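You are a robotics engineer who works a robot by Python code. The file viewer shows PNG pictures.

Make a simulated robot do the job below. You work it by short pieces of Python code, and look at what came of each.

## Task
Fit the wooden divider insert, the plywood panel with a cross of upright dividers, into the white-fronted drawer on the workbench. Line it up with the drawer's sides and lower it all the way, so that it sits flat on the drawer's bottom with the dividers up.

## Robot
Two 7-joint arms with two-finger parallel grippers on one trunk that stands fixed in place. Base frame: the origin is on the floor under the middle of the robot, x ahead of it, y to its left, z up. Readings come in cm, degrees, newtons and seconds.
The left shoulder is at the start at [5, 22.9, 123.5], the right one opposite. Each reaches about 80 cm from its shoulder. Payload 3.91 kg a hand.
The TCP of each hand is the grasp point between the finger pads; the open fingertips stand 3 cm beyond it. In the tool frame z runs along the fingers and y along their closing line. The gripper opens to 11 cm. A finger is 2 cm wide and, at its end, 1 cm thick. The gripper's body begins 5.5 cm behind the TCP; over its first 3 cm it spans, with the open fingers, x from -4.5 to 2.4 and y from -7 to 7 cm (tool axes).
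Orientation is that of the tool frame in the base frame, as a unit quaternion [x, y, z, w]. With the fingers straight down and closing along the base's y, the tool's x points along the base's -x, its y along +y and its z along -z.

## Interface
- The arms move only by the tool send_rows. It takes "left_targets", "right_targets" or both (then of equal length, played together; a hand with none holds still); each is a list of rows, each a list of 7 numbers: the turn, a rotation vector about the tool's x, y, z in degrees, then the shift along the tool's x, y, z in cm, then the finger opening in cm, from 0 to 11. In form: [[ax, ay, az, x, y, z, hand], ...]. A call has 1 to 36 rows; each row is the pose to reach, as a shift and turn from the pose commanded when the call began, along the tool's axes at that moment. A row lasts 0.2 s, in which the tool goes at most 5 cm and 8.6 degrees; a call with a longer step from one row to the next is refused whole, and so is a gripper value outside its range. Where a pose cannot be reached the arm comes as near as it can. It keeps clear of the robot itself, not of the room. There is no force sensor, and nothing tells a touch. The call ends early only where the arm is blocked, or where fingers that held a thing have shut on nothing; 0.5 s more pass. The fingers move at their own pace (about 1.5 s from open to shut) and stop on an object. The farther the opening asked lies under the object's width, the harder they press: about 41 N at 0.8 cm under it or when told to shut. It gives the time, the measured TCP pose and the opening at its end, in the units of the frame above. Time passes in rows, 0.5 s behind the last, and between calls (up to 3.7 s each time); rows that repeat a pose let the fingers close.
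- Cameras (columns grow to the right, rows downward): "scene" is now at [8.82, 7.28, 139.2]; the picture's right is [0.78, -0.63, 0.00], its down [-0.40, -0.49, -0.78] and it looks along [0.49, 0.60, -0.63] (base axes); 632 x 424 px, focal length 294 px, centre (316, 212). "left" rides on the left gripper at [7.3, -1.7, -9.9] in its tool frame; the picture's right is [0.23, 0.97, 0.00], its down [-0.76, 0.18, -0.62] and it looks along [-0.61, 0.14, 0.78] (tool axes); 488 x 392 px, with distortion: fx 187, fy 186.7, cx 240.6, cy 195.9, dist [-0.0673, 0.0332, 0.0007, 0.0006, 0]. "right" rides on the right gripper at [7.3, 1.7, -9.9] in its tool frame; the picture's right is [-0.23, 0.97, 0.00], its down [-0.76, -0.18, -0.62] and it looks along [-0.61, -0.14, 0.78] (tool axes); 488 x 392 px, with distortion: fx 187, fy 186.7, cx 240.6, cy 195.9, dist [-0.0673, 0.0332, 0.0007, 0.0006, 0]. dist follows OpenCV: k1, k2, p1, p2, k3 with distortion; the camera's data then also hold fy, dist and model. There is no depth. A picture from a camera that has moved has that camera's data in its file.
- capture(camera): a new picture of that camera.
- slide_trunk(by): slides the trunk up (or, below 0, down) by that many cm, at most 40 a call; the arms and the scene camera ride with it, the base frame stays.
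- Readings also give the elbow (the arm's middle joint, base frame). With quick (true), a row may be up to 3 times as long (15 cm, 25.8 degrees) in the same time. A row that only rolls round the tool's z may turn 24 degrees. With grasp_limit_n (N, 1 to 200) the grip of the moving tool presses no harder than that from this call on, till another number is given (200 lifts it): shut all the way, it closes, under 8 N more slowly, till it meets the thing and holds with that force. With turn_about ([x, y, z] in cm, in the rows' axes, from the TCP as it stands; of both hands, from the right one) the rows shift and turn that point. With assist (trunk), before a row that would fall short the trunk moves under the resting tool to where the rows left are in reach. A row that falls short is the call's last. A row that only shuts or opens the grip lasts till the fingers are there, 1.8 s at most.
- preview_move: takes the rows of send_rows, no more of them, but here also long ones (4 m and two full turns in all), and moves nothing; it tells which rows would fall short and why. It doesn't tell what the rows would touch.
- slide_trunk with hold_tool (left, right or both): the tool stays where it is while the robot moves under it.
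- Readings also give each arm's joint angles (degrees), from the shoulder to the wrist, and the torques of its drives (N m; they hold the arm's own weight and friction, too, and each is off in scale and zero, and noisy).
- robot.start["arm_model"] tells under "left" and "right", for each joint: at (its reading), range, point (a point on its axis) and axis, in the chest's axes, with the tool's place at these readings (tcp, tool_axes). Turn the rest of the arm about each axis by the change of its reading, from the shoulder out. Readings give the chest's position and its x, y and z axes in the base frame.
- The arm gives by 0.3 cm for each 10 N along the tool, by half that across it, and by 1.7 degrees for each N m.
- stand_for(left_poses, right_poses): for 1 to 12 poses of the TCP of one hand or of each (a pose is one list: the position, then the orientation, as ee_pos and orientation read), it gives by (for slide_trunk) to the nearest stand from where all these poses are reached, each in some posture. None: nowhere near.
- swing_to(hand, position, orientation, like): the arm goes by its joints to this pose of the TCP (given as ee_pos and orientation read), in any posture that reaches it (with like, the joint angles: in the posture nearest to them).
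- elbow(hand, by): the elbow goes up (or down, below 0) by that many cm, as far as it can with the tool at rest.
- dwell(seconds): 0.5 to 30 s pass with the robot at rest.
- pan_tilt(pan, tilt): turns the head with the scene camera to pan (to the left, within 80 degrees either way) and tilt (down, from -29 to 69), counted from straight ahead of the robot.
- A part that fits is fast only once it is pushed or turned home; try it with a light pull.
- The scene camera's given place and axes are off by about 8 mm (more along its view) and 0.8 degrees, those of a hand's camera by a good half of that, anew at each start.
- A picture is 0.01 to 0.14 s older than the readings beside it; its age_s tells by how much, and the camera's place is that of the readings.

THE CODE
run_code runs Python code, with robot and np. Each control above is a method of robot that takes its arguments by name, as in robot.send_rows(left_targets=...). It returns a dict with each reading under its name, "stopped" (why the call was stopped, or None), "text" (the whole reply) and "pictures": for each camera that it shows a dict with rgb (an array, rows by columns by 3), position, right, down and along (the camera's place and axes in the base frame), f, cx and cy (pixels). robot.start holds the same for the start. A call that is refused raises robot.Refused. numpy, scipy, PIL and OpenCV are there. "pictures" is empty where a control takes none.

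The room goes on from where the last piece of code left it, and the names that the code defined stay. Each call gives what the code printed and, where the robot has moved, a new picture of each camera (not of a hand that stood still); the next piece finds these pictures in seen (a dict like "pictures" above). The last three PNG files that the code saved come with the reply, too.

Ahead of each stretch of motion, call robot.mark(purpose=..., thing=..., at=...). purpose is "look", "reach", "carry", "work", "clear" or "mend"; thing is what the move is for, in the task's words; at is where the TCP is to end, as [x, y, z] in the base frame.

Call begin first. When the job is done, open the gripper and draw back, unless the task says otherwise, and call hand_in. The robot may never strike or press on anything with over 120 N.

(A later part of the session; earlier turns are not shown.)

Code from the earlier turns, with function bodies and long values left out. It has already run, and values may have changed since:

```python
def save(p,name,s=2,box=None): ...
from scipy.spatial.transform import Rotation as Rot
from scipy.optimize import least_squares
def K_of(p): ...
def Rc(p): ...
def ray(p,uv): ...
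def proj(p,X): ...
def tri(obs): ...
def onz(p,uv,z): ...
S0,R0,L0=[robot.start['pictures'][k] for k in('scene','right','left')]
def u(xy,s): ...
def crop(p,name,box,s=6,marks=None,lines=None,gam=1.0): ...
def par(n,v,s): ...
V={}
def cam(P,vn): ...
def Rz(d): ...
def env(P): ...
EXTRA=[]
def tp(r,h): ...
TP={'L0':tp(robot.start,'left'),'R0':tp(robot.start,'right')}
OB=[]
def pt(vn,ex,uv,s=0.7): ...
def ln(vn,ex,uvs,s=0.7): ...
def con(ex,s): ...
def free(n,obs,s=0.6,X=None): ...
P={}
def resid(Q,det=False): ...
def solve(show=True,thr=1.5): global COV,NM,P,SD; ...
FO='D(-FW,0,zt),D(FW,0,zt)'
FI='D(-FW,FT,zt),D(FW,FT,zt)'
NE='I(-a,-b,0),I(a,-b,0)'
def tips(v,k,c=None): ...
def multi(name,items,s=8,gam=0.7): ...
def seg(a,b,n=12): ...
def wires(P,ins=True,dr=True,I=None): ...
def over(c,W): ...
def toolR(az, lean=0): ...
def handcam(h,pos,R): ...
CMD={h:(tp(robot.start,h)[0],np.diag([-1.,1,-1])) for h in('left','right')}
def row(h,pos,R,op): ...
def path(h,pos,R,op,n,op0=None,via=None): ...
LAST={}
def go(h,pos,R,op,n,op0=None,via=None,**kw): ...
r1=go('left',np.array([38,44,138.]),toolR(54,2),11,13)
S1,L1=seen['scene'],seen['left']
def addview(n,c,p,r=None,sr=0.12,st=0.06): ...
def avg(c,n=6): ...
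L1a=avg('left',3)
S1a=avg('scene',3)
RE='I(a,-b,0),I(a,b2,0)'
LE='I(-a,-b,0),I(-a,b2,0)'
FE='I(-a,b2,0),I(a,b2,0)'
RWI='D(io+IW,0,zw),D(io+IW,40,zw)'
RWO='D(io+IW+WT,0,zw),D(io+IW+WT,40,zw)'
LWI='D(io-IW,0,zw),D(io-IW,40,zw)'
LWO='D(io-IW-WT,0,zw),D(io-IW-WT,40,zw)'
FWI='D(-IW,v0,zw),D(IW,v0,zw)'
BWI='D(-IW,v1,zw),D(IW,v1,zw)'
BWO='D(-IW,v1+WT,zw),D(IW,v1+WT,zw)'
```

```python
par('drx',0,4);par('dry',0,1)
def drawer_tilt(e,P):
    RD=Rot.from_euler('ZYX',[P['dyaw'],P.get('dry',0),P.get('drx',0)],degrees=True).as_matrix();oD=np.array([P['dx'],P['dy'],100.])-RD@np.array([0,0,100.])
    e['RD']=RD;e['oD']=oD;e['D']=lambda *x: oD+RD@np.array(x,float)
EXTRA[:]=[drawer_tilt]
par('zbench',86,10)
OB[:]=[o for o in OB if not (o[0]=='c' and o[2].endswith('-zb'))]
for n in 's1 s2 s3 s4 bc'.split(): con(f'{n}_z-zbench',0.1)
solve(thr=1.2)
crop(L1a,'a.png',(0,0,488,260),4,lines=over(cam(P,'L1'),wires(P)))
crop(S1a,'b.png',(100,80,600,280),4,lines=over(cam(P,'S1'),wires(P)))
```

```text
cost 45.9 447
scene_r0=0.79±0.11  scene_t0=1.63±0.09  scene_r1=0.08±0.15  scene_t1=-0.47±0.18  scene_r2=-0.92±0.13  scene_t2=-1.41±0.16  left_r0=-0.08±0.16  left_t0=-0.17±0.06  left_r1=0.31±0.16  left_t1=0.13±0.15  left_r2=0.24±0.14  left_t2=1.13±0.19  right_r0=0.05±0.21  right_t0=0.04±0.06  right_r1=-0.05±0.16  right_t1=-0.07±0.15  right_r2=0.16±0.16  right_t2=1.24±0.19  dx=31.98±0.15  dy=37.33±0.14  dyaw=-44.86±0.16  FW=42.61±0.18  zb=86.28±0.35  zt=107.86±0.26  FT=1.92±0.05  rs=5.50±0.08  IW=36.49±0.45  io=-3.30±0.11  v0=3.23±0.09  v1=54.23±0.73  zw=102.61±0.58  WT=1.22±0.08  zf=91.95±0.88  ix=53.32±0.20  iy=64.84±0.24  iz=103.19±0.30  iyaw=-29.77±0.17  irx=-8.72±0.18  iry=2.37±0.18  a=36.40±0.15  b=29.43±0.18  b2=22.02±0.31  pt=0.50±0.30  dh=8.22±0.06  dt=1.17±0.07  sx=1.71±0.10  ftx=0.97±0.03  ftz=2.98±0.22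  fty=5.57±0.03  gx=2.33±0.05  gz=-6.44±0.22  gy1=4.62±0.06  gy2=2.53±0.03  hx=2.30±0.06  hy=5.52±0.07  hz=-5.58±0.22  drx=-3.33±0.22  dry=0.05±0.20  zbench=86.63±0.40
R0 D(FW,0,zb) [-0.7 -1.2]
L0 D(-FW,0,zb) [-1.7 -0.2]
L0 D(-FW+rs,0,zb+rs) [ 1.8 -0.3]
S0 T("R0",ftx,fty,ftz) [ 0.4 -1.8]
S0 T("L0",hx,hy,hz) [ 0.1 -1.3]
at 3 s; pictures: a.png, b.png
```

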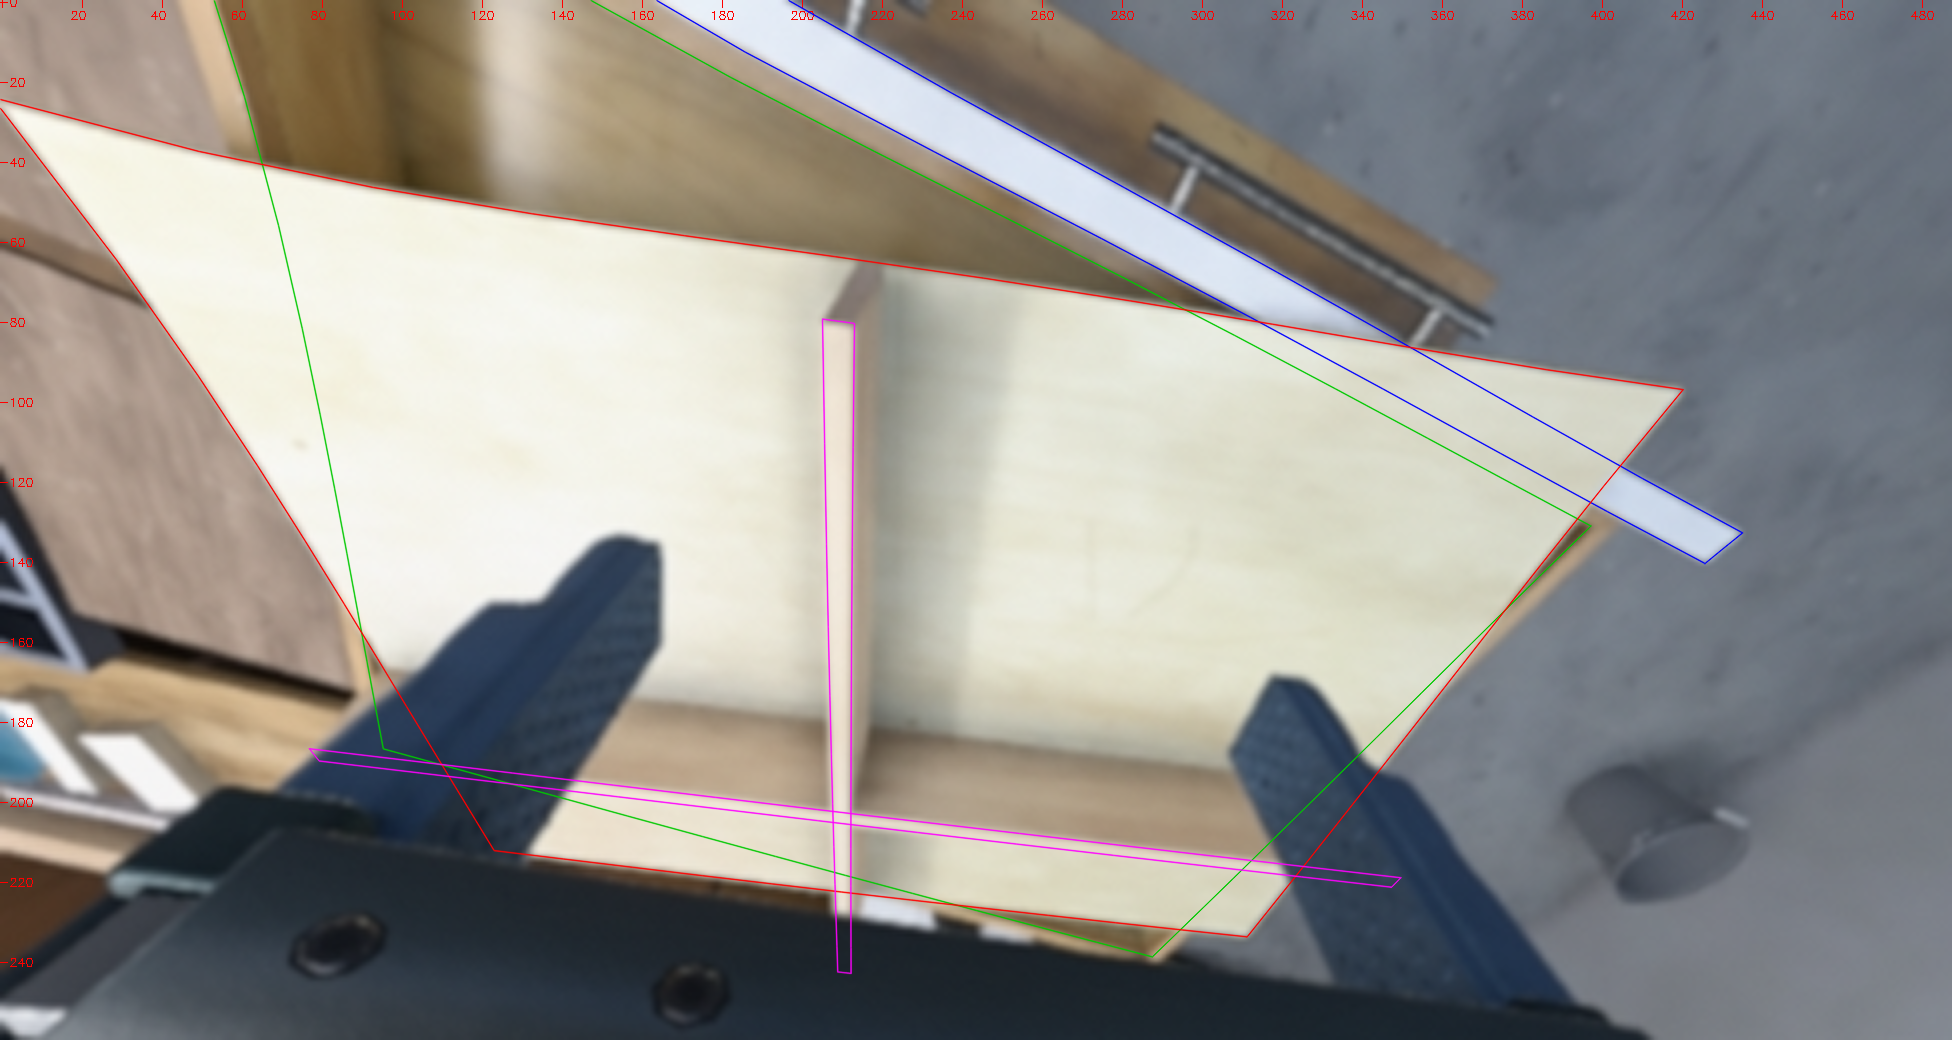

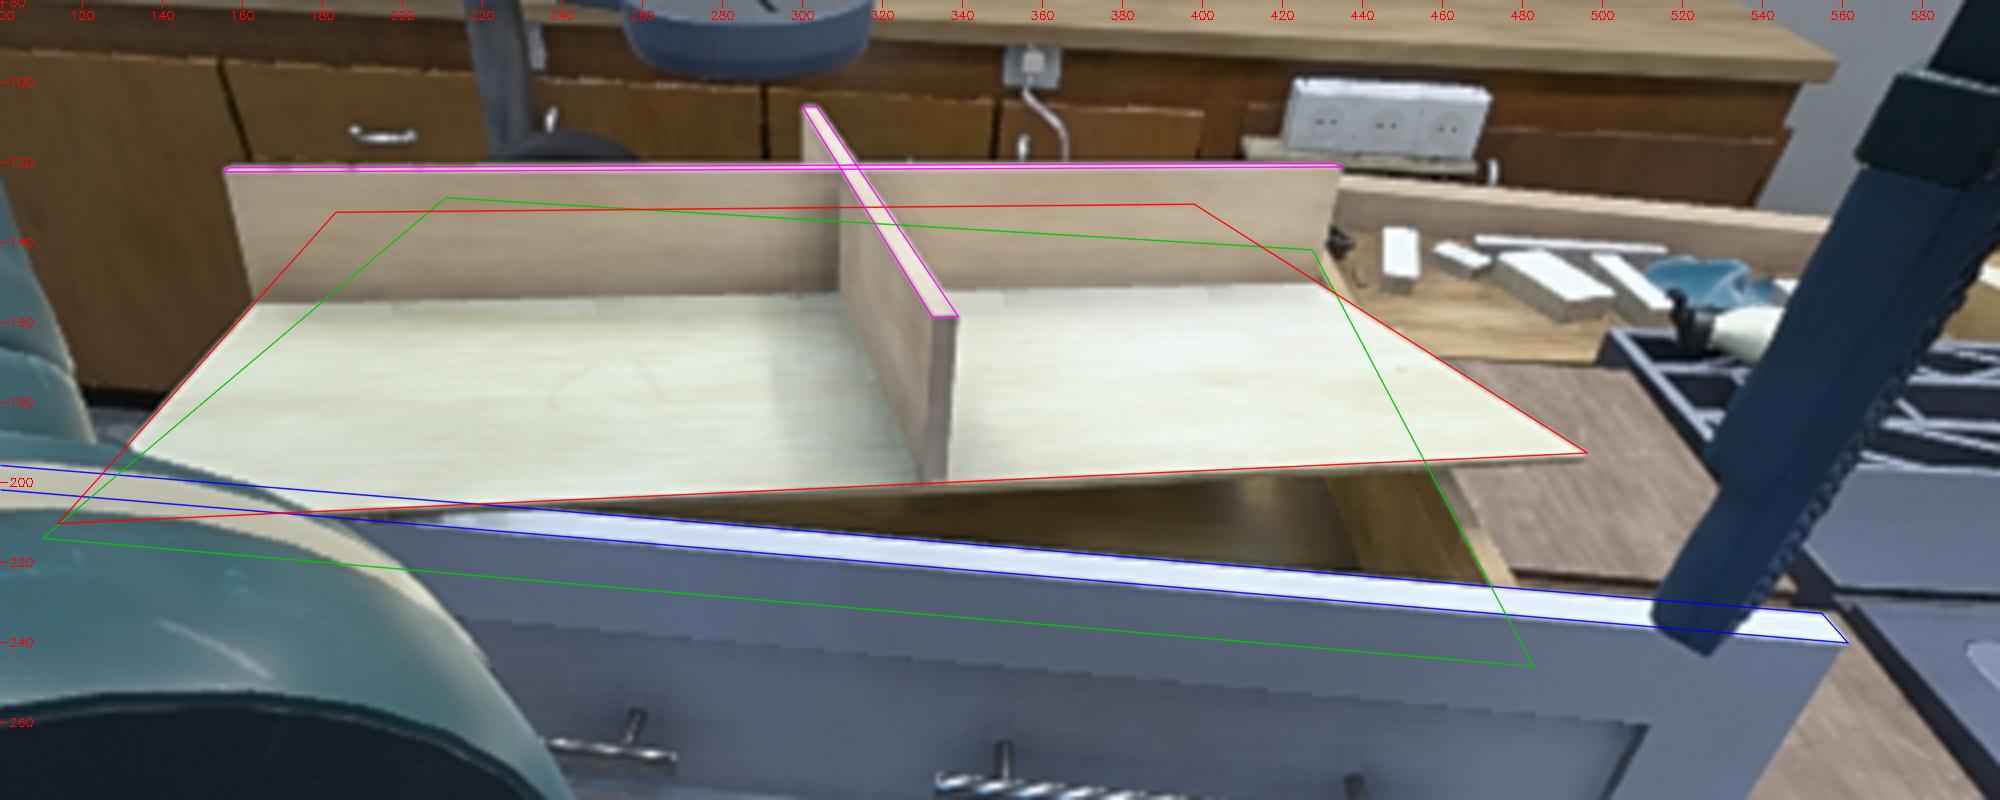

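```python
from scipy.ndimage import map_coordinates, gaussian_filter1d
def edge_pts(vn,ex,ax,lo,hi,win=1.8,step=8,ming=4,ext=1.0):
    p=V[vn][1];im=p.get('f32',p['rgb']).astype(np.float32);c=cam(P,vn);A,B=eval(ex,env(P))
    ts=np.linspace(-ext,1+ext,1500);X=A+(B-A)*ts[:,None];cc=(X-c['position'])@Rc(c)
    ok=(cc[:,2]>1)&(np.hypot(cc[:,0],cc[:,1])<1.8*cc[:,2]);uv=proj(c,X[ok]);k='xy'.index(ax)
    if uv[0,k]>uv[-1,k]: uv=uv[::-1]
    f=lambda s: np.array([np.interp(s,uv[:,k],uv[:,0]),np.interp(s,uv[:,k],uv[:,1])]).T
    n=max(1,int(round((hi-lo)/step)));bs=np.linspace(lo,hi,n+1);out=[];offs=np.arange(-5,5.01,.1)
    for s0,s1 in zip(bs[:-1],bs[1:]):
        q=f(np.linspace(s0,s1,int(2*(s1-s0))+2));t=q[-1]-q[0];t/=np.linalg.norm(t);nr=np.array([-t[1],t[0]])
        g=q[:,None,:]+offs[None,:,None]*nr
        x0,y0=np.maximum(g.reshape(-1,2).min(0).astype(int)-6,0);x1,y1=g.reshape(-1,2).max(0).astype(int)+8
        prof=np.stack([map_coordinates(im[y0:y1,x0:x1,ch],[g[...,1]-y0,g[...,0]-x0],order=3,mode='nearest').mean(0) for ch in range(3)],1)
        d=gaussian_filter1d(prof,4,axis=0,order=1)*10;m=np.abs(d@np.array([.3,.59,.11]))
        w=np.where(np.abs(offs)<=win)[0];i=w[np.argmax(m[w])]
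        if i in(w[0],w[-1]) or m[i]<ming: continue
        o=offs[i]+.1*.5*(m[i-1]-m[i+1])/(m[i-1]-2*m[i]+m[i+1])
        out.append((*(f((s0+s1)/2)+o*nr),o,m[i]))
    return np.array(out)
def auto(vn,ex,*rngs,s=0.3,q=False,**kw):
    o=[edge_pts(vn,ex,*r,**kw) for r in rngs];o=[x for x in o if len(x)]
    if not o: print(vn,ex,'none');return
    o=np.vstack(o);OB[:]=[b for b in OB if not(b[0]=='l' and b[1]==vn and b[2]==ex)]
    ln(vn,ex,o[:,:2],s)
    if not q: print(vn,ex[:44],np.round(o[:,2],1),int(np.median(o[:,3])))
V['L1']=('left',L1a)
LB='I(-a,-dt/2,0),I(a,-dt/2,0)';LT='I(-a,-dt/2,dh),I(a,-dt/2,dh)';LT2='I(-a,dt/2,dh),I(a,dt/2,dh)'
STL='I(sx-dt/2,-b,dh),I(sx-dt/2,b2,dh)';STR='I(sx+dt/2,-b,dh),I(sx+dt/2,b2,dh)';NEB='I(-a,-b,-pt),I(a,-b,-pt)'
LVL='I(-a,-dt/2,0),I(-a,-dt/2,dh)';LVR='I(a,-dt/2,0),I(a,-dt/2,dh)';SVR='I(sx+dt/2,-b,0),I(sx+dt/2,-b,dh)';SVL='I(sx-dt/2,-b,0),I(sx-dt/2,-b,dh)'
OB[:]=[o for o in OB if not(o[0]=='l' and o[1]=='S0' and 'zf' not in o[2])]
def run_auto(q=False):
    auto('L1',NE,('x',8,200),('x',226,305),('x',355,414),step=14,q=q);auto('L1',RE,('y',34,144),step=12,q=q);auto('L1',LE,('y',101,114),('y',133,146),('y',174,189),q=q);auto('L1',FE,('x',140,203),('x',255,283),('x',299,308),q=q)
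    auto('L1',LB,('x',162,202),('x',240,303),step=12,q=q);auto('L1',LT,('x',148,203),('x',218,314),step=14,s=.5,q=q);auto('L1',STL,('y',84,198),step=14,q=q)
    auto('L1',RWO,('y',3,30),('y',156,170),ming=2,q=q);auto('L1',RWI,('y',3,36),q=q);auto('L1',FWI,('x',155,215),('x',270,290),ming=1.5,s=.5,step=12,q=q)
    auto('L1',FI,('x',172,305),('x',406,423),step=14,q=q);auto('L1',FO,('x',218,288),('x',298,335),('x',409,431),step=14,q=q)
    auto('L1',LWO,('y',133,163),q=q,ming=2);auto('L1',LWI,('y',133,140),s=.6,q=q,win=1.3)
    auto('S1',NE,('x',255,326),('x',342,485),step=14,q=q);auto('S1',RE,('x',441,490),q=q);auto('S1',LE,('y',158,187),q=q);auto('S1',LB,('x',167,288),('x',342,425),step=16,q=q);auto('S1',LT2,('x',162,295),('x',332,405),step=18,s=.5,q=q)
    auto('S1',STL,('y',125,156),q=q);auto('S1',STR,('y',108,118),('y',125,149),q=q);auto('S1',LVL,('y',125,153),q=q);auto('S1',LVR,('y',128,140),q=q);auto('S1',SVR,('y',162,198),q=q)
    auto('S1',FO,('x',235,505),('x',538,556),step=20,q=q);auto('S1',FI,('x',262,505),('x',543,553),step=20,q=q);auto('S1','D(FW,0,zb),D(FW,0,zt)',('y',245,292),('y',305,316),step=12,q=q)
    auto('S1',RWI,('y',199,211),('y',214,223),q=q);auto('S1',RWO,('y',146,154),('y',213,220),q=q,ming=2)
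    auto('R0',FO,('x',295,334),('x',382,484),step=14,q=q);auto('R0',FI,('x',305,338),('x',386,484),step=14,q=q);auto('R0',NE,('x',404,455),('x',472,484),step=12,s=.5,q=q);auto('R0',SVR,('x',463,485),q=q);auto('R0',SVL,('x',471,485),q=q);auto('R0',LB,('x',453,485),q=q)
    auto('L0',FO,('x',215,302),('x',335,360),step=14,s=.6,q=q);auto('L0',FI,('x',225,302),step=14,s=.6,q=q);auto('L0',NE,('x',257,278),('x',290,308),('x',390,484),step=14,s=.6,q=q);auto('L0',LB,('x',383,482),step=14,s=.5,q=q);auto('L0',LT2,('x',405,484),step=14,s=.6,q=q)
run_auto();solve(thr=1.0)
def inD(X): e=env(P);return e['RD'].T@(X-e['oD'])
e=env(P);g=P
for n,x in dict(NL=(-g['a'],-g['b']),NR=(g['a'],-g['b']),FR=(g['a'],g['b2']),FL=(-g['a'],g['b2'])).items(): print(n,inD(e['I'](*x,0)).round(2))
```

```text
L1 I(-a,-b,0),I(a,-b,0) [ 0.5  0.6  0.5  0.3 -0.1 -0.1 -0.2 -0.2  0.1  0.2  0.2  0.1  0.1  0.1
 -0.  -0.1 -0.1 -0.1 -0.2 -0.3 -0.  -0.   0.1 -0. ] 44
L1 I(a,-b,0),I(a,b2,0) [-0.2 -0.2 -0.1 -0.2 -0.2 -0.2 -0.2 -0.2 -0.1] 36
L1 I(-a,-b,0),I(-a,b2,0) [-0.3 -0.3 -0.3 -0.1 -0.1 -0.1] 40
L1 I(-a,b2,0),I(a,b2,0) [0.5 0.4 0.3 0.2 0.3 0.3 0.4 0.4 0.2 0.1 0.  0.2 0. ] 60
L1 I(-a,-dt/2,0),I(a,-dt/2,0) [-0.1 -0.1 -0.1 -0.2 -0.  -0.  -0.2 -0.1] 18
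L1 I(-a,-dt/2,dh),I(a,-dt/2,dh) [-0.  -0.  -0.1  0.  -0.1  0.   0.1 -0.1 -0.  -0.1 -0.1] 25
L1 I(sx-dt/2,-b,dh),I(sx-dt/2,b2,dh) [0.2 0.1 0.2 0.2 0.2 0.2 0.2 0.1] 28
L1 D(io+IW+WT,0,zw),D(io+IW+WT,40,zw) [ 0.6  0.6  0.4 -0.1 -0.3] 14
L1 D(io+IW,0,zw),D(io+IW,40,zw) [ 0.  -0.  -0.1 -0.2] 38
L1 D(-IW,v0,zw),D(IW,v0,zw) [-0.4 -0.3 -0.3 -0.2 -0.2 -0.1] 13
L1 D(-FW,FT,zt),D(FW,FT,zt) [-0.4 -0.3 -0.3 -0.2 -0.3 -0.2 -0.  -0.2 -0.2  0.  -0. ] 37
L1 D(-FW,0,zt),D(FW,0,zt) [ 0.  -0.2 -0.1 -0.2 -0.2 -0.1 -0.2 -0.3  0.1 -0. ] 45
L1 D(io-IW-WT,0,zw),D(io-IW-WT,40,zw) [-1.  -0.8 -0.9 -0.8] 16
L1 D(io-IW,0,zw),D(io-IW,40,zw) [-0.5] 34
S1 I(-a,-b,0),I(a,-b,0) [0.3 0.5 0.4 0.3 0.4 0.4 0.5 0.4 0.5 0.6 0.5 0.6 0.6 0.6 0.7] 84
S1 I(a,-b,0),I(a,b2,0) [0.4 0.4 0.3 0.4 0.3 0.3] 55
S1 I(-a,-b,0),I(-a,b2,0) [0.1 0.2 0.3 0.3] 102
S1 I(-a,-dt/2,0),I(a,-dt/2,0) [0.2 0.3 0.1 0.2 0.4 0.2 0.2 0.4 0.4 0.3 0.5 0.4 0.3] 44
S1 I(-a,dt/2,dh),I(a,dt/2,dh) [-0.3 -0.3 -0.3 -0.5 -0.5 -0.6 -0.5 -0.4 -0.3 -0.3 -0.2] 94
S1 I(sx-dt/2,-b,dh),I(sx-dt/2,b2,dh) [-0.1 -0.2 -0.2 -0.3] 51
S1 I(sx+dt/2,-b,dh),I(sx+dt/2,b2,dh) [-0.5 -0.3 -0.4 -0.4] 52
S1 I(-a,-dt/2,0),I(-a,-dt/2,dh) [-0.1 -0.   0.  -0. ] 52
S1 I(a,-dt/2,0),I(a,-dt/2,dh) [ 0.  -0.1] 52
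S1 I(sx+dt/2,-b,0),I(sx+dt/2,-b,dh) [ 0.1  0.1 -0.1  0.1] 67
S1 D(-FW,0,zt),D(FW,0,zt) [0.2 0.3 0.3 0.2 0.3 0.3 0.3 0.2 0.3 0.4 0.5 0.4 0.4 0.4 0.5] 73
S1 D(-FW,FT,zt),D(FW,FT,zt) [ 0.1  0.1  0.1  0.   0.1  0.2  0.2  0.2  0.1  0.2  0.3  0.1 -0. ] 100
S1 D(FW,0,zb),D(FW,0,zt) [ 0.2  0.1 -0.1 -0.2 -0.5] 26
S1 D(io+IW,0,zw),D(io+IW,40,zw) [ 0.1 -0.   0. ] 33
S1 D(io+IW+WT,0,zw),D(io+IW+WT,40,zw) [ 0.2 -0.6] 35
R0 D(-FW,0,zt),D(FW,0,zt) [-0.3 -0.3 -0.3 -0.3 -0.2 -0.2 -0.2 -0.2 -0.3 -0.2] 54
R0 D(-FW,FT,zt),D(FW,FT,zt) [-0.1  0.   0.   0.1  0.1  0.2  0.1  0.1  0.2] 65
R0 I(-a,-b,0),I(a,-b,0) [-0.5 -0.4 -0.4 -0.3 -0.2] 50
R0 I(sx+dt/2,-b,0),I(sx+dt/2,-b,dh) [0.3 0.3 0.3] 29
R0 I(sx-dt/2,-b,0),I(sx-dt/2,-b,dh) [0.1 0.4] 11
R0 I(-a,-dt/2,0),I(a,-dt/2,0) [-0.3 -0.3 -0.3 -0.2] 32
L0 D(-FW,0,zt),D(FW,0,zt) [-0.5 -0.4 -0.4 -0.4 -0.4 -0.3 -0.3 -0.3] 55
L0 D(-FW,FT,zt),D(FW,FT,zt) [ 0.  -0.  -0.1 -0.1 -0.  -0. ] 58
L0 I(-a,-b,0),I(a,-b,0) [-0.6 -0.5 -0.5 -0.2 -0.2 -0.2 -0.1 -0.1 -0.1 -0. ] 59
L0 I(-a,-dt/2,0),I(a,-dt/2,0) [-0.  -0.  -0.   0.  -0.   0.1  0.1] 28
L0 I(-a,dt/2,dh),I(a,dt/2,dh) [1.  0.9 1.  1.  0.9 0.7] 66
cost 62.0 648
scene_r0=0.82±0.10  scene_t0=1.63±0.08  scene_r1=0.10±0.14  scene_t1=-0.46±0.18  scene_r2=-0.97±0.10  scene_t2=-1.43±0.15  left_r0=-0.13±0.14  left_t0=-0.15±0.06  left_r1=0.25±0.16  left_t1=0.12±0.15  left_r2=0.25±0.13  left_t2=1.12±0.19  right_r0=-0.02±0.19  right_t0=0.03±0.06  right_r1=-0.05±0.15  right_t1=-0.07±0.15  right_r2=0.13±0.14  right_t2=1.24±0.19  dx=31.90±0.12  dy=37.36±0.11  dyaw=-45.01±0.13  FW=42.60±0.15  zb=86.40±0.32  zt=107.84±0.25  FT=1.94±0.02  rs=5.47±0.07  IW=36.44±0.37  io=-3.37±0.09  v0=3.24±0.05  v1=54.38±0.60  zw=102.88±0.49  WT=1.31±0.03  zf=92.28±0.80  ix=53.39±0.16  iy=64.89±0.20  iz=103.10±0.28  iyaw=-29.85±0.13  irx=-8.70±0.12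  iry=2.34±0.14  a=36.49±0.12  b=29.48±0.12  b2=22.38±0.16  pt=0.50±0.30  dh=8.36±0.04  dt=1.18±0.02  sx=1.76±0.05  ftx=0.97±0.03  ftz=2.96±0.22  fty=5.57±0.03  gx=2.34±0.05  gz=-6.44±0.22  gy1=4.61±0.05  gy2=2.53±0.03  hx=2.31±0.06  hy=5.52±0.07  hz=-5.59±0.22  drx=-3.56±0.16  dry=-0.11±0.14  zbench=86.63±0.38
R0 D(FW,0,zb) [-1.  -1.4]
L0 D(-FW,0,zb) [-1.2 -0.2]
S0 D(FW-rs,0,zt-rs) [-0.1  1.2]
L0 D(-FW+rs,0,zb+rs) [ 2.5 -0.5]
L0 I(-a,-dt/2,dh),I(a,-dt/2,dh) [0.4 1.3]
S0 T("R0",ftx,fty,ftz) [ 0.  -1.8]
S0 T("L0",hx,hy,hz) [ 0.1 -1.2]
NL [-31.66  -3.51 108.91]
NR [ 38.72  15.72 106.98]
FR [ 24.99  65.5  102.26]
FL [-45.38  46.27 104.18]
at 3 s; pictures: none, as the robot has not moved
```

```python
def lin(p):
    im=p.get('f32_raw',p.get('f32',p['rgb'])).astype(np.float32);p['f32_raw']=im;p['f32']=255*(im/255.)**2.2
for v in V: lin(V[v][1])
con('[(RI.T@(D(-30,FT,zt)-oI))[2]+pt,(RI.T@(D(-15,FT,zt)-oI))[2]+pt,(RI.T@(D(-10,v1+WT,zw)-oI))[2]+pt,(RI.T@(D(27,v1+WT,zw)-oI))[2]+pt]',0.04)
con('D(0,FT,zb)[2]-zbench',0.2)
par('dry',0,0.15)
for i,o in enumerate(OB):
    if o[0]=='p' and o[2][:2] in('D(','I('): OB[i]=o[:5]+(max(o[5],1.0),)
run_auto(True);auto('S1',NEB,('x',466,492),('x',215,235),ming=1,win=1.0)
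solve(thr=1.5)
def grasp_pose(rel,y=-3.0,z=6.0,up=0):
    e=env(P);R=e['RI']@toolR(90,rel);return e['I'](P['sx'],y,z)-R[:,2]*up,R
its=[]
for up in(20,12):
    pos,R=grasp_pose(21,up=up);c=handcam('left',pos,R);c['rgb']=L1['rgb'];its.append((c,(0,0,488,300),None,over(c,wires(P))));print(pos)
multi('a.png',its,2,1)
multi('b.png',[(L1a,(220,210,320,250)),(L1a,(375,115,415,155))],14,1)
def target_I(dz,du=0,dv=0):
    e=env(P);g=P
    return e['D'](g['io']+du,(g['v0']+g['v1'])/2+(g['b']-g['b2'])/2+dv,dz+g['pt']),e['RD']
for rel in (15,18,21,24):
    pos,R=grasp_pose(rel);e=env(P);pl=e['RI'].T@(pos-e['oI']);Rl=e['RI'].T@R
    rows=[row('left',*grasp_pose(rel,up=18),6),row('left',pos,R,6),row('left',pos+[0,0,4],R,6)]
    for z in(108.8,103,92):
        o,RR=target_I(z);rows.append(row('left',o+RR@pl,RR@Rl,6))
    print(rel,robot.preview_move(left_targets=[[float(x) for x in r] for r in rows])['text'])
```

```text
S1 I(-a,-b,-pt),I(a,-b,-pt) [-0.2 -0.1 -0.2 -0.4 -0.3] 40
cost 42.4 658
scene_r0=0.78±0.10  scene_t0=1.64±0.08  scene_r1=0.07±0.12  scene_t1=-0.48±0.18  scene_r2=-0.92±0.09  scene_t2=-1.41±0.15  left_r0=-0.08±0.14  left_t0=-0.15±0.06  left_r1=0.27±0.14  left_t1=0.14±0.15  left_r2=0.27±0.13  left_t2=1.14±0.19  right_r0=0.05±0.17  right_t0=0.04±0.06  right_r1=-0.06±0.15  right_t1=-0.06±0.15  right_r2=0.14±0.14  right_t2=1.25±0.19  dx=31.95±0.12  dy=37.34±0.12  dyaw=-44.97±0.12  FW=42.57±0.15  zb=86.43±0.33  zt=107.83±0.25  FT=1.84±0.02  rs=5.50±0.09  IW=36.56±0.19  io=-3.41±0.08  v0=3.18±0.04  v1=54.59±0.39  zw=102.75±0.31  WT=1.27±0.03  zf=92.11±0.66  ix=53.36±0.16  iy=64.90±0.20  iz=103.03±0.28  iyaw=-29.85±0.13  irx=-8.79±0.12  iry=2.40±0.11  a=36.45±0.12  b=29.44±0.13  b2=22.13±0.17  pt=0.49±0.03  dh=8.36±0.04  dt=1.19±0.03  sx=1.77±0.05  ftx=0.97±0.03  ftz=2.97±0.22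  fty=5.57±0.03  gx=2.33±0.05  gz=-6.43±0.22  gy1=4.61±0.05  gy2=2.53±0.03  hx=2.30±0.06  hy=5.51±0.07  hz=-5.58±0.22  drx=-3.72±0.16  dry=0.01±0.10  zbench=86.48±0.34
L0 D(-FW+rs,0,zb+rs) [ 2.3 -0.2]
S0 T("R0",ftx,fty,ftz) [ 0.3 -1.8]
[ 52.71591909  58.02959197 128.87357479]
[ 53.27378123  59.65944713 121.06125362]
15 left hand would fall short: row 1, 2, 3 (row 1: joint 2 at its end (1 is at the shoulder); short by 4.3 cm and 1.0 degrees; another posture of the arm reaches the last pose; with assist the robot looks for a place from which the rows are in reach)
18 left hand would fall short: row 1, 2 (row 1: joint 2 at its end (1 is at the shoulder); short by 1.6 cm and 1.0 degrees; another posture of the arm reaches the last pose; with assist the robot looks for a place from which the rows are in reach)
21 every row is in reach
24 every row is in reach
at 3 s; pictures: scene, a.png, b.png
```

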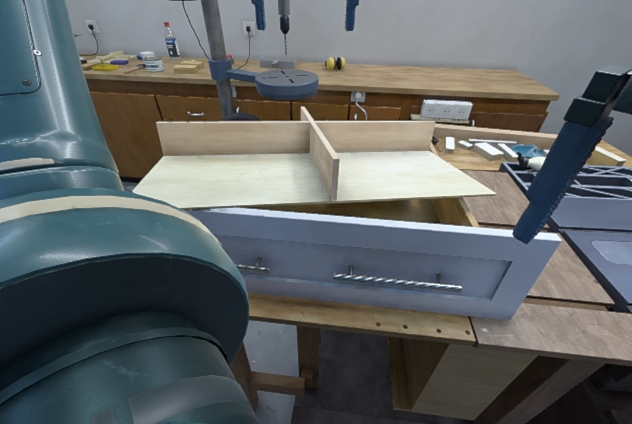

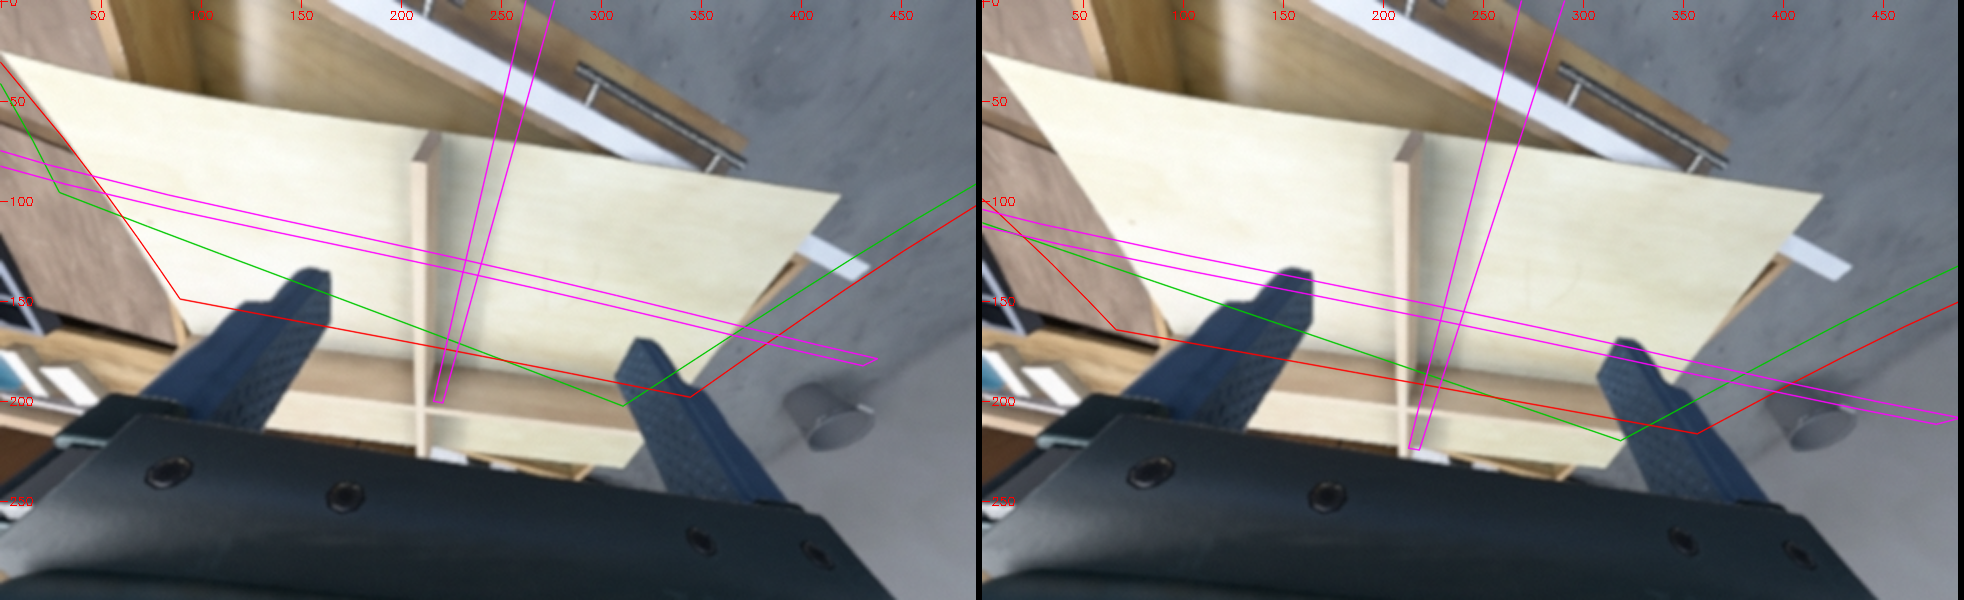

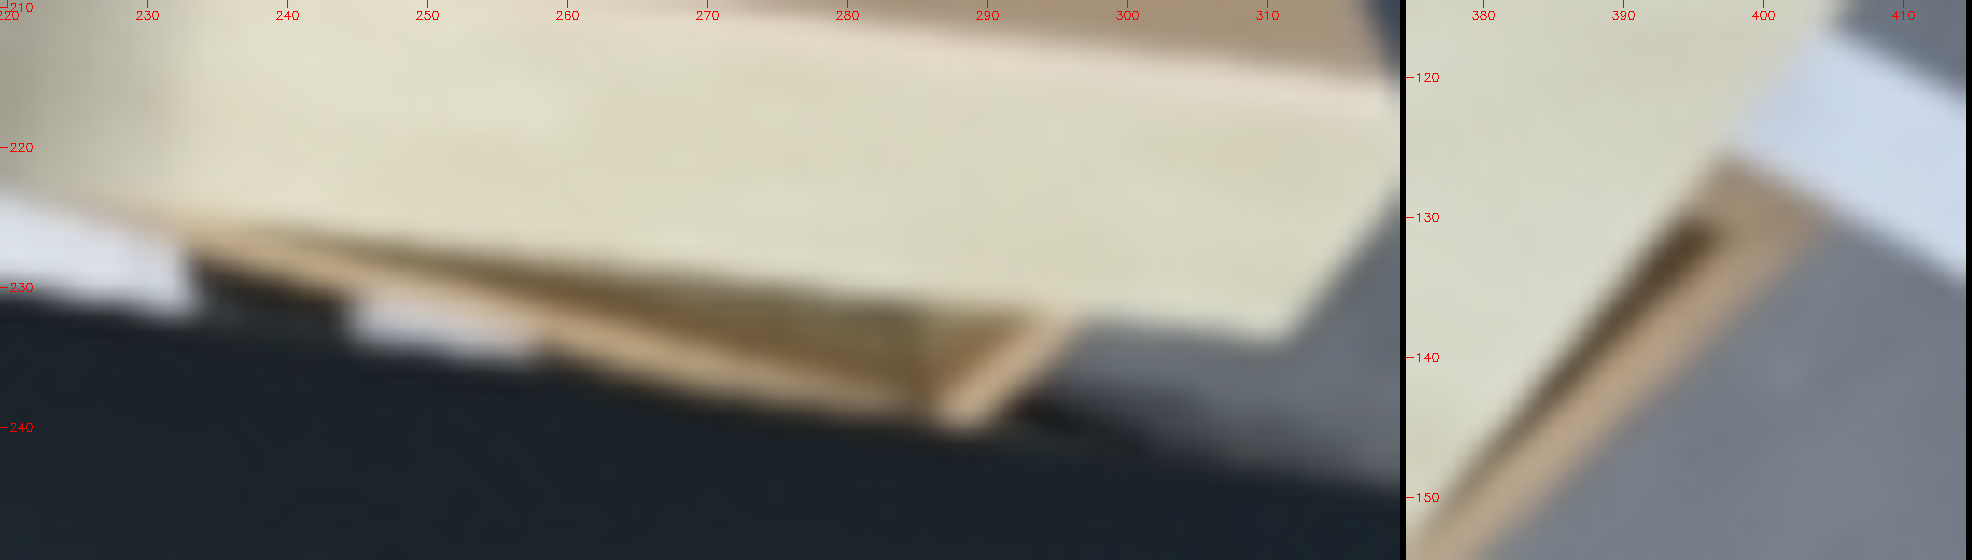

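```python
def ridge(vn,ex,ax,lo,hi,step=5,s=0.3,win=1.8,keep=False):
    p=V[vn][1];im=p['f32']@np.array([.3,.59,.11]);c=cam(P,vn);A,B=eval(ex,env(P))
    X=A+(B-A)*np.linspace(-.6,1.6,1500)[:,None];cc=(X-c['position'])@Rc(c);ok=(cc[:,2]>1)&(np.hypot(cc[:,0],cc[:,1])<1.8*cc[:,2]);uv=proj(c,X[ok]);k='xy'.index(ax)
    if uv[0,k]>uv[-1,k]: uv=uv[::-1]
    f=lambda s: np.array([np.interp(s,uv[:,k],uv[:,0]),np.interp(s,uv[:,k],uv[:,1])]).T
    bs=np.linspace(lo,hi,max(1,int(round((hi-lo)/step)))+1);out=[];offs=np.arange(-5,5.01,.05)
    for s0,s1 in zip(bs[:-1],bs[1:]):
        q=f(np.linspace(s0,s1,12));t=q[-1]-q[0];t/=np.linalg.norm(t);nr=np.array([-t[1],t[0]]);g=q[:,None,:]+offs[None,:,None]*nr
        m=-gaussian_filter1d(map_coordinates(im,[g[...,1],g[...,0]],order=3,mode='nearest').mean(0),10,order=2,truncate=8)
        w=np.where(np.abs(offs)<=win)[0];i=w[np.argmax(m[w])]
        if i not in(w[0],w[-1]): out.append((*(f((s0+s1)/2)+offs[i]*nr),offs[i]))
    o=np.array(out);print(vn,ex[:40],o[:,2].round(2))
    if not keep: OB[:]=[b for b in OB if not(b[0]=='l' and b[1]==vn and b[2]==ex)]
    ln(vn,ex,o[:,:2],s)
BWC='D(-IW,v1+WT/2,zw),D(IW,v1+WT/2,zw)';LWC='D(io-IW-WT/2,0,zw),D(io-IW-WT/2,50,zw)';RWC='D(io+IW+WT/2,0,zw),D(io+IW+WT/2,50,zw)'
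OB[:]=[o for o in OB if not(o[1]=='L1' and 'v1' in o[2])]
ridge('L1',BWC,'x',258,272);ridge('L1',LWC,'y',233.5,237.5,step=2)
solve()
AM=robot.start['arm_model']
def fk(h,q,chest=np.array([0,0,123.5])):
    m=AM[h];R=np.eye(3);t=np.zeros(3);pts=[]
    for a0,p,ax,qi in zip(m['at'],m['point'],m['axis'],q):
        p=np.array(p);pts.append(R@p+t+chest);ax=np.array(ax)/np.linalg.norm(ax)
        Rj=Rot.from_rotvec(ax*np.radians(qi-a0)).as_matrix();t=t+R@(p-Rj@p);R=R@Rj
    return R@np.array(m['tcp'])+t+chest,R@np.array(m['tool_axes']).T,np.array(pts)
print(fk('left',r1['left_joint angles'])[0])
def ik(h,pos,R,q0,cz=123.5):
    lo,hi=np.array(AM[h]['range']).T
    def f(q):
        p,Rr,_=fk(h,q,np.array([0,0,cz]));mg=np.minimum(q-lo,hi-q)
        return np.r_[(p-pos)*10,np.degrees(Rot.from_matrix(Rr@R.T).as_rotvec())*10,0.05*np.maximum(0,20-mg),0.002*(q-q0)]
    r=least_squares(f,np.array(q0,float));return r.x,np.abs(r.fun[:6]).max()/10,fk(h,r.x,np.array([0,0,cz]))[2][3]
for cz in(123.5,118):
  for rel in(21,26):
    pos,R=grasp_pose(rel);e=env(P);pl=e['RI'].T@(pos-e['oI']);Rl=e['RI'].T@R
    L=[grasp_pose(rel,up=18),(pos,R),(pos+[0,0,3],R)]+[(target_I(z)[0]+e['RD']@pl,e['RD']@Rl) for z in(108.8,103,92)]
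    q=np.array(r1['left_joint angles']);print(cz,rel)
    for p_,R_ in L:
        q,er,el=ik('left',p_,R_,q,cz);print('  ',p_.round(1),q.round(0),round(er,2),el.round(0))
```

```text
L1 D(-IW,v1+WT/2,zw),D(IW,v1+WT/2,zw) [0.6  0.6  0.55]
L1 D(io-IW-WT/2,0,zw),D(io-IW-WT/2,50,zw) [0.15 0.3 ]
cost 42.1 657
scene_r0=0.78±0.10  scene_t0=1.63±0.08  scene_r1=0.07±0.12  scene_t1=-0.48±0.18  scene_r2=-0.92±0.09  scene_t2=-1.41±0.15  left_r0=-0.08±0.14  left_t0=-0.15±0.06  left_r1=0.27±0.14  left_t1=0.14±0.15  left_r2=0.27±0.13  left_t2=1.14±0.19  right_r0=0.05±0.17  right_t0=0.04±0.06  right_r1=-0.06±0.15  right_t1=-0.06±0.15  right_r2=0.14±0.14  right_t2=1.25±0.19  dx=31.95±0.12  dy=37.33±0.12  dyaw=-44.98±0.12  FW=42.57±0.15  zb=86.44±0.33  zt=107.83±0.25  FT=1.84±0.02  rs=5.49±0.09  IW=36.56±0.18  io=-3.40±0.08  v0=3.19±0.04  v1=55.04±0.31  zw=102.76±0.31  WT=1.27±0.03  zf=92.13±0.65  ix=53.37±0.15  iy=64.91±0.20  iz=103.03±0.28  iyaw=-29.84±0.13  irx=-8.80±0.12  iry=2.40±0.11  a=36.46±0.12  b=29.44±0.13  b2=22.15±0.17  pt=0.49±0.03  dh=8.36±0.04  dt=1.19±0.03  sx=1.77±0.05  ftx=0.97±0.03  ftz=2.97±0.22  fty=5.57±0.03  gx=2.33±0.05  gz=-6.43±0.22  gy1=4.61±0.05  gy2=2.53±0.03  hx=2.30±0.06  hy=5.51±0.07  hz=-5.58±0.22  drx=-3.77±0.15  dry=0.00±0.10  zbench=86.48±0.34
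L0 D(-FW+rs,0,zb+rs) [ 2.3 -0.2]
S0 T("R0",ftx,fty,ftz) [ 0.3 -1.8]
[ 38.18243714  43.87889217 138.1023013 ]
123.5 21
   [ 52.9  58.5 126.9] [ -54.  140.   43.   25.  -68.   97. -144.] 0.0 [ 26.  42. 137.]
   [ 54.1  62.1 109.3] [ -66.  136.   20.   33.  -45.   72. -145.] 0.0 [ 27.  44. 131.]
   [ 54.1  62.1 112.3] [ -64.  137.   22.   31.  -47.   76. -145.] 0.0 [ 27.  44. 132.]
   [ 52.5  60.2 113.3] [ -46.  127.   21.   58.  -61.   65. -147.] 0.0 [ 20.  47. 136.]
   [ 52.2  59.9 107.5] [ -49.  128.   14.   61.  -57.   55. -145.] 0.0 [ 21.  47. 135.]
   [51.7 59.4 96.5] [ -63.  131.    9.   62.  -48.   39. -146.] 0.0 [ 24.  46. 131.]
123.5 26
   [ 52.1  57.1 126.5] [ -48.  131.   50.   47.  -82.   94. -132.] 0.0 [ 22.  45. 137.]
   [ 54.1  62.1 109.3] [ -60.  134.   20.   44.  -54.   65. -137.] 0.0 [ 25.  45. 133.]
   [ 54.1  62.1 112.3] [ -58.  134.   22.   42.  -56.   69. -138.] 0.0 [ 25.  45. 134.]
   [ 52.5  60.2 113.3] [ -42.  126.   18.   64.  -67.   60. -141.] 0.0 [ 19.  48. 136.]
   [ 52.2  59.9 107.5] [ -46.  125.   14.   68.  -67.   51. -138.] 0.0 [ 20.  48. 135.]
   [51.7 59.4 96.5] [ -61.  130.    8.   67.  -59.   33. -136.] 0.0 [ 24.  46. 132.]
118 21
   [ 52.9  58.5 126.9] [ -57.  147.   56.    8.  -81.  105. -153.] 1.01 [ 28.  39. 132.]
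   [ 54.1  62.1 109.3] [ -63.  137.   25.   27.  -49.   80. -147.] 0.0 [ 27.  43. 127.]
   [ 54.1  62.1 112.3] [ -65.  140.   27.   19.  -50.   86. -150.] 0.01 [ 28.  42. 127.]
   [ 52.5  60.2 113.3] [ -45.  127.   29.   53.  -66.   75. -148.] 0.0 [ 20.  47. 131.]
   [ 52.2  59.9 107.5] [ -46.  125.   24.   59.  -65.   66. -145.] 0.0 [ 20.  48. 130.]
   [51.7 59.4 96.5] [ -54.  129.   10.   64.  -54.   46. -144.] 0.0 [ 22.  47. 128.]
118 26
   [ 52.1  57.1 126.5] [ -48.  138.   51.   32.  -80.  100. -140.] 0.0 [ 24.  42. 133.]
   [ 54.1  62.1 109.3] [ -57.  134.   25.   40.  -59.   73. -139.] 0.0 [ 25.  45. 129.]
   [ 54.1  62.1 112.3] [ -56.  135.   29.   36.  -61.   78. -141.] 0.0 [ 25.  44. 129.]
   [ 52.5  60.2 113.3] [ -40.  125.   26.   60.  -71.   69. -143.] 0.0 [ 18.  48. 131.]
   [ 52.2  59.9 107.5] [ -43.  122.   24.   66.  -74.   62. -139.] 0.0 [ 18.  49. 129.]
   [51.7 59.4 96.5] [ -51.  128.    8.   70.  -63.   41. -136.] 0.0 [ 21.  47. 129.]
at 3 s; pictures: none, as the robot has not moved
```

```python
REL=24;GY=-3.3;GZ=5.9
pos,R=grasp_pose(REL,GY,GZ,up=18)
print(robot.preview_move(left_targets=path('left',pos,R,4,10,op0=11))['text'])
robot.mark(purpose='reach',thing='wooden divider insert',at=[float(x) for x in grasp_pose(REL,GY,GZ)[0]])
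r2=go('left',pos,R,4,10,op0=11)
```

```text
every row is in reach
t: 5.5
left_ee_pos: [52.27, 57.11, 126.78]
left_orientation: [-0.495, 0.859, 0.084, 0.103]
left_opening: 4.06
left_joint angles: [-42.3, 139.8, 21.5, 41.6, -56.1, 87.5, -138.0]
left_joint torques: [13.32, 6.33, 1.91, -3.71, -0.29, -0.19, 0.04]
left_elbow: [22.48, 42.16, 140.08]
right_ee_pos: [28.75, 2.04, 131.0]
right_orientation: [0.0, 1.0, 0.001, 0.001]
right_opening: 11.02
right_joint angles: [131.7, 12.1, -82.8, 96.9, -47.1, 98.6, -89.1]
right_joint torques: [9.19, 1.76, 5.11, -4.21, -0.08, 0.03, -0.01]
right_elbow: [27.83, -27.62, 144.22]
left joints allow a turn about the tool's z of: [30.0, -310.0]
trunk travel left (down, up): [-45.5, 4.8]
chest position: [-0.02, -0.02, 123.48]
chest axes: [[1.0, 0.0, 0.0002], [0.0, 1.0, 0.0001], [-0.0002, -0.0001, 1.0]]
head pan, tilt: [51.0, 39.2]
err [ 0.03 -0.28  0.14] [-0.09  0.08  0.08]
at 5 s; pictures: scene, left
```

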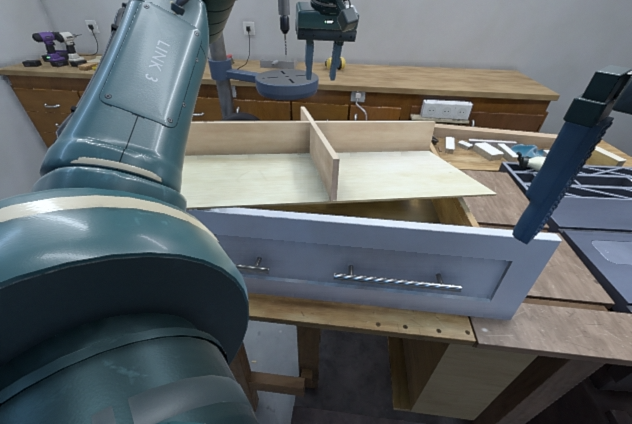

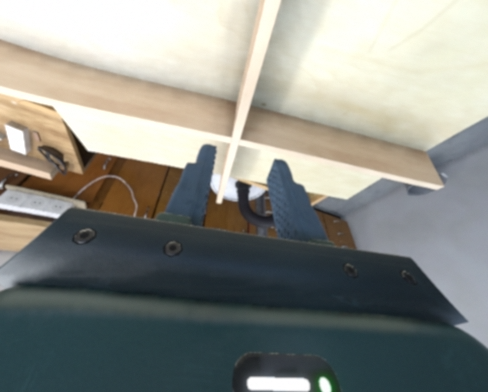

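```python
L2=avg('left',2);S2=avg('scene',2);lin(L2);lin(S2)
rr=robot.capture(camera='left');print(rr['text'][:300]);print(seen['left']['position'],L2['position'])
addview('L2','left',L2,r2);V['S2']=('scene',S2)
crop(L2,'a.png',(0,0,260,220),6,lines=over(cam(P,'L2'),wires(P)))
crop(L2,'b.png',(200,90,488,230),6,lines=over(cam(P,'L2'),wires(P)))
e=env(P)
multi('c.png',[(S2,(290,20,360,90),proj(cam(P,'S2'),[e['T']('L2',.97,y,2.97) for y in(-2.1,2.1)])),(L2,(225,160,340,215))],10,1)
```

```text
left noise 3.18 [0. 0. 0.]
scene noise 0.4 [0. 0. 0.]
taken
[ 49.12  47.88 134.45] [ 49.12  47.88 134.45]
at 5 s; pictures: a.png, b.png, c.png
```

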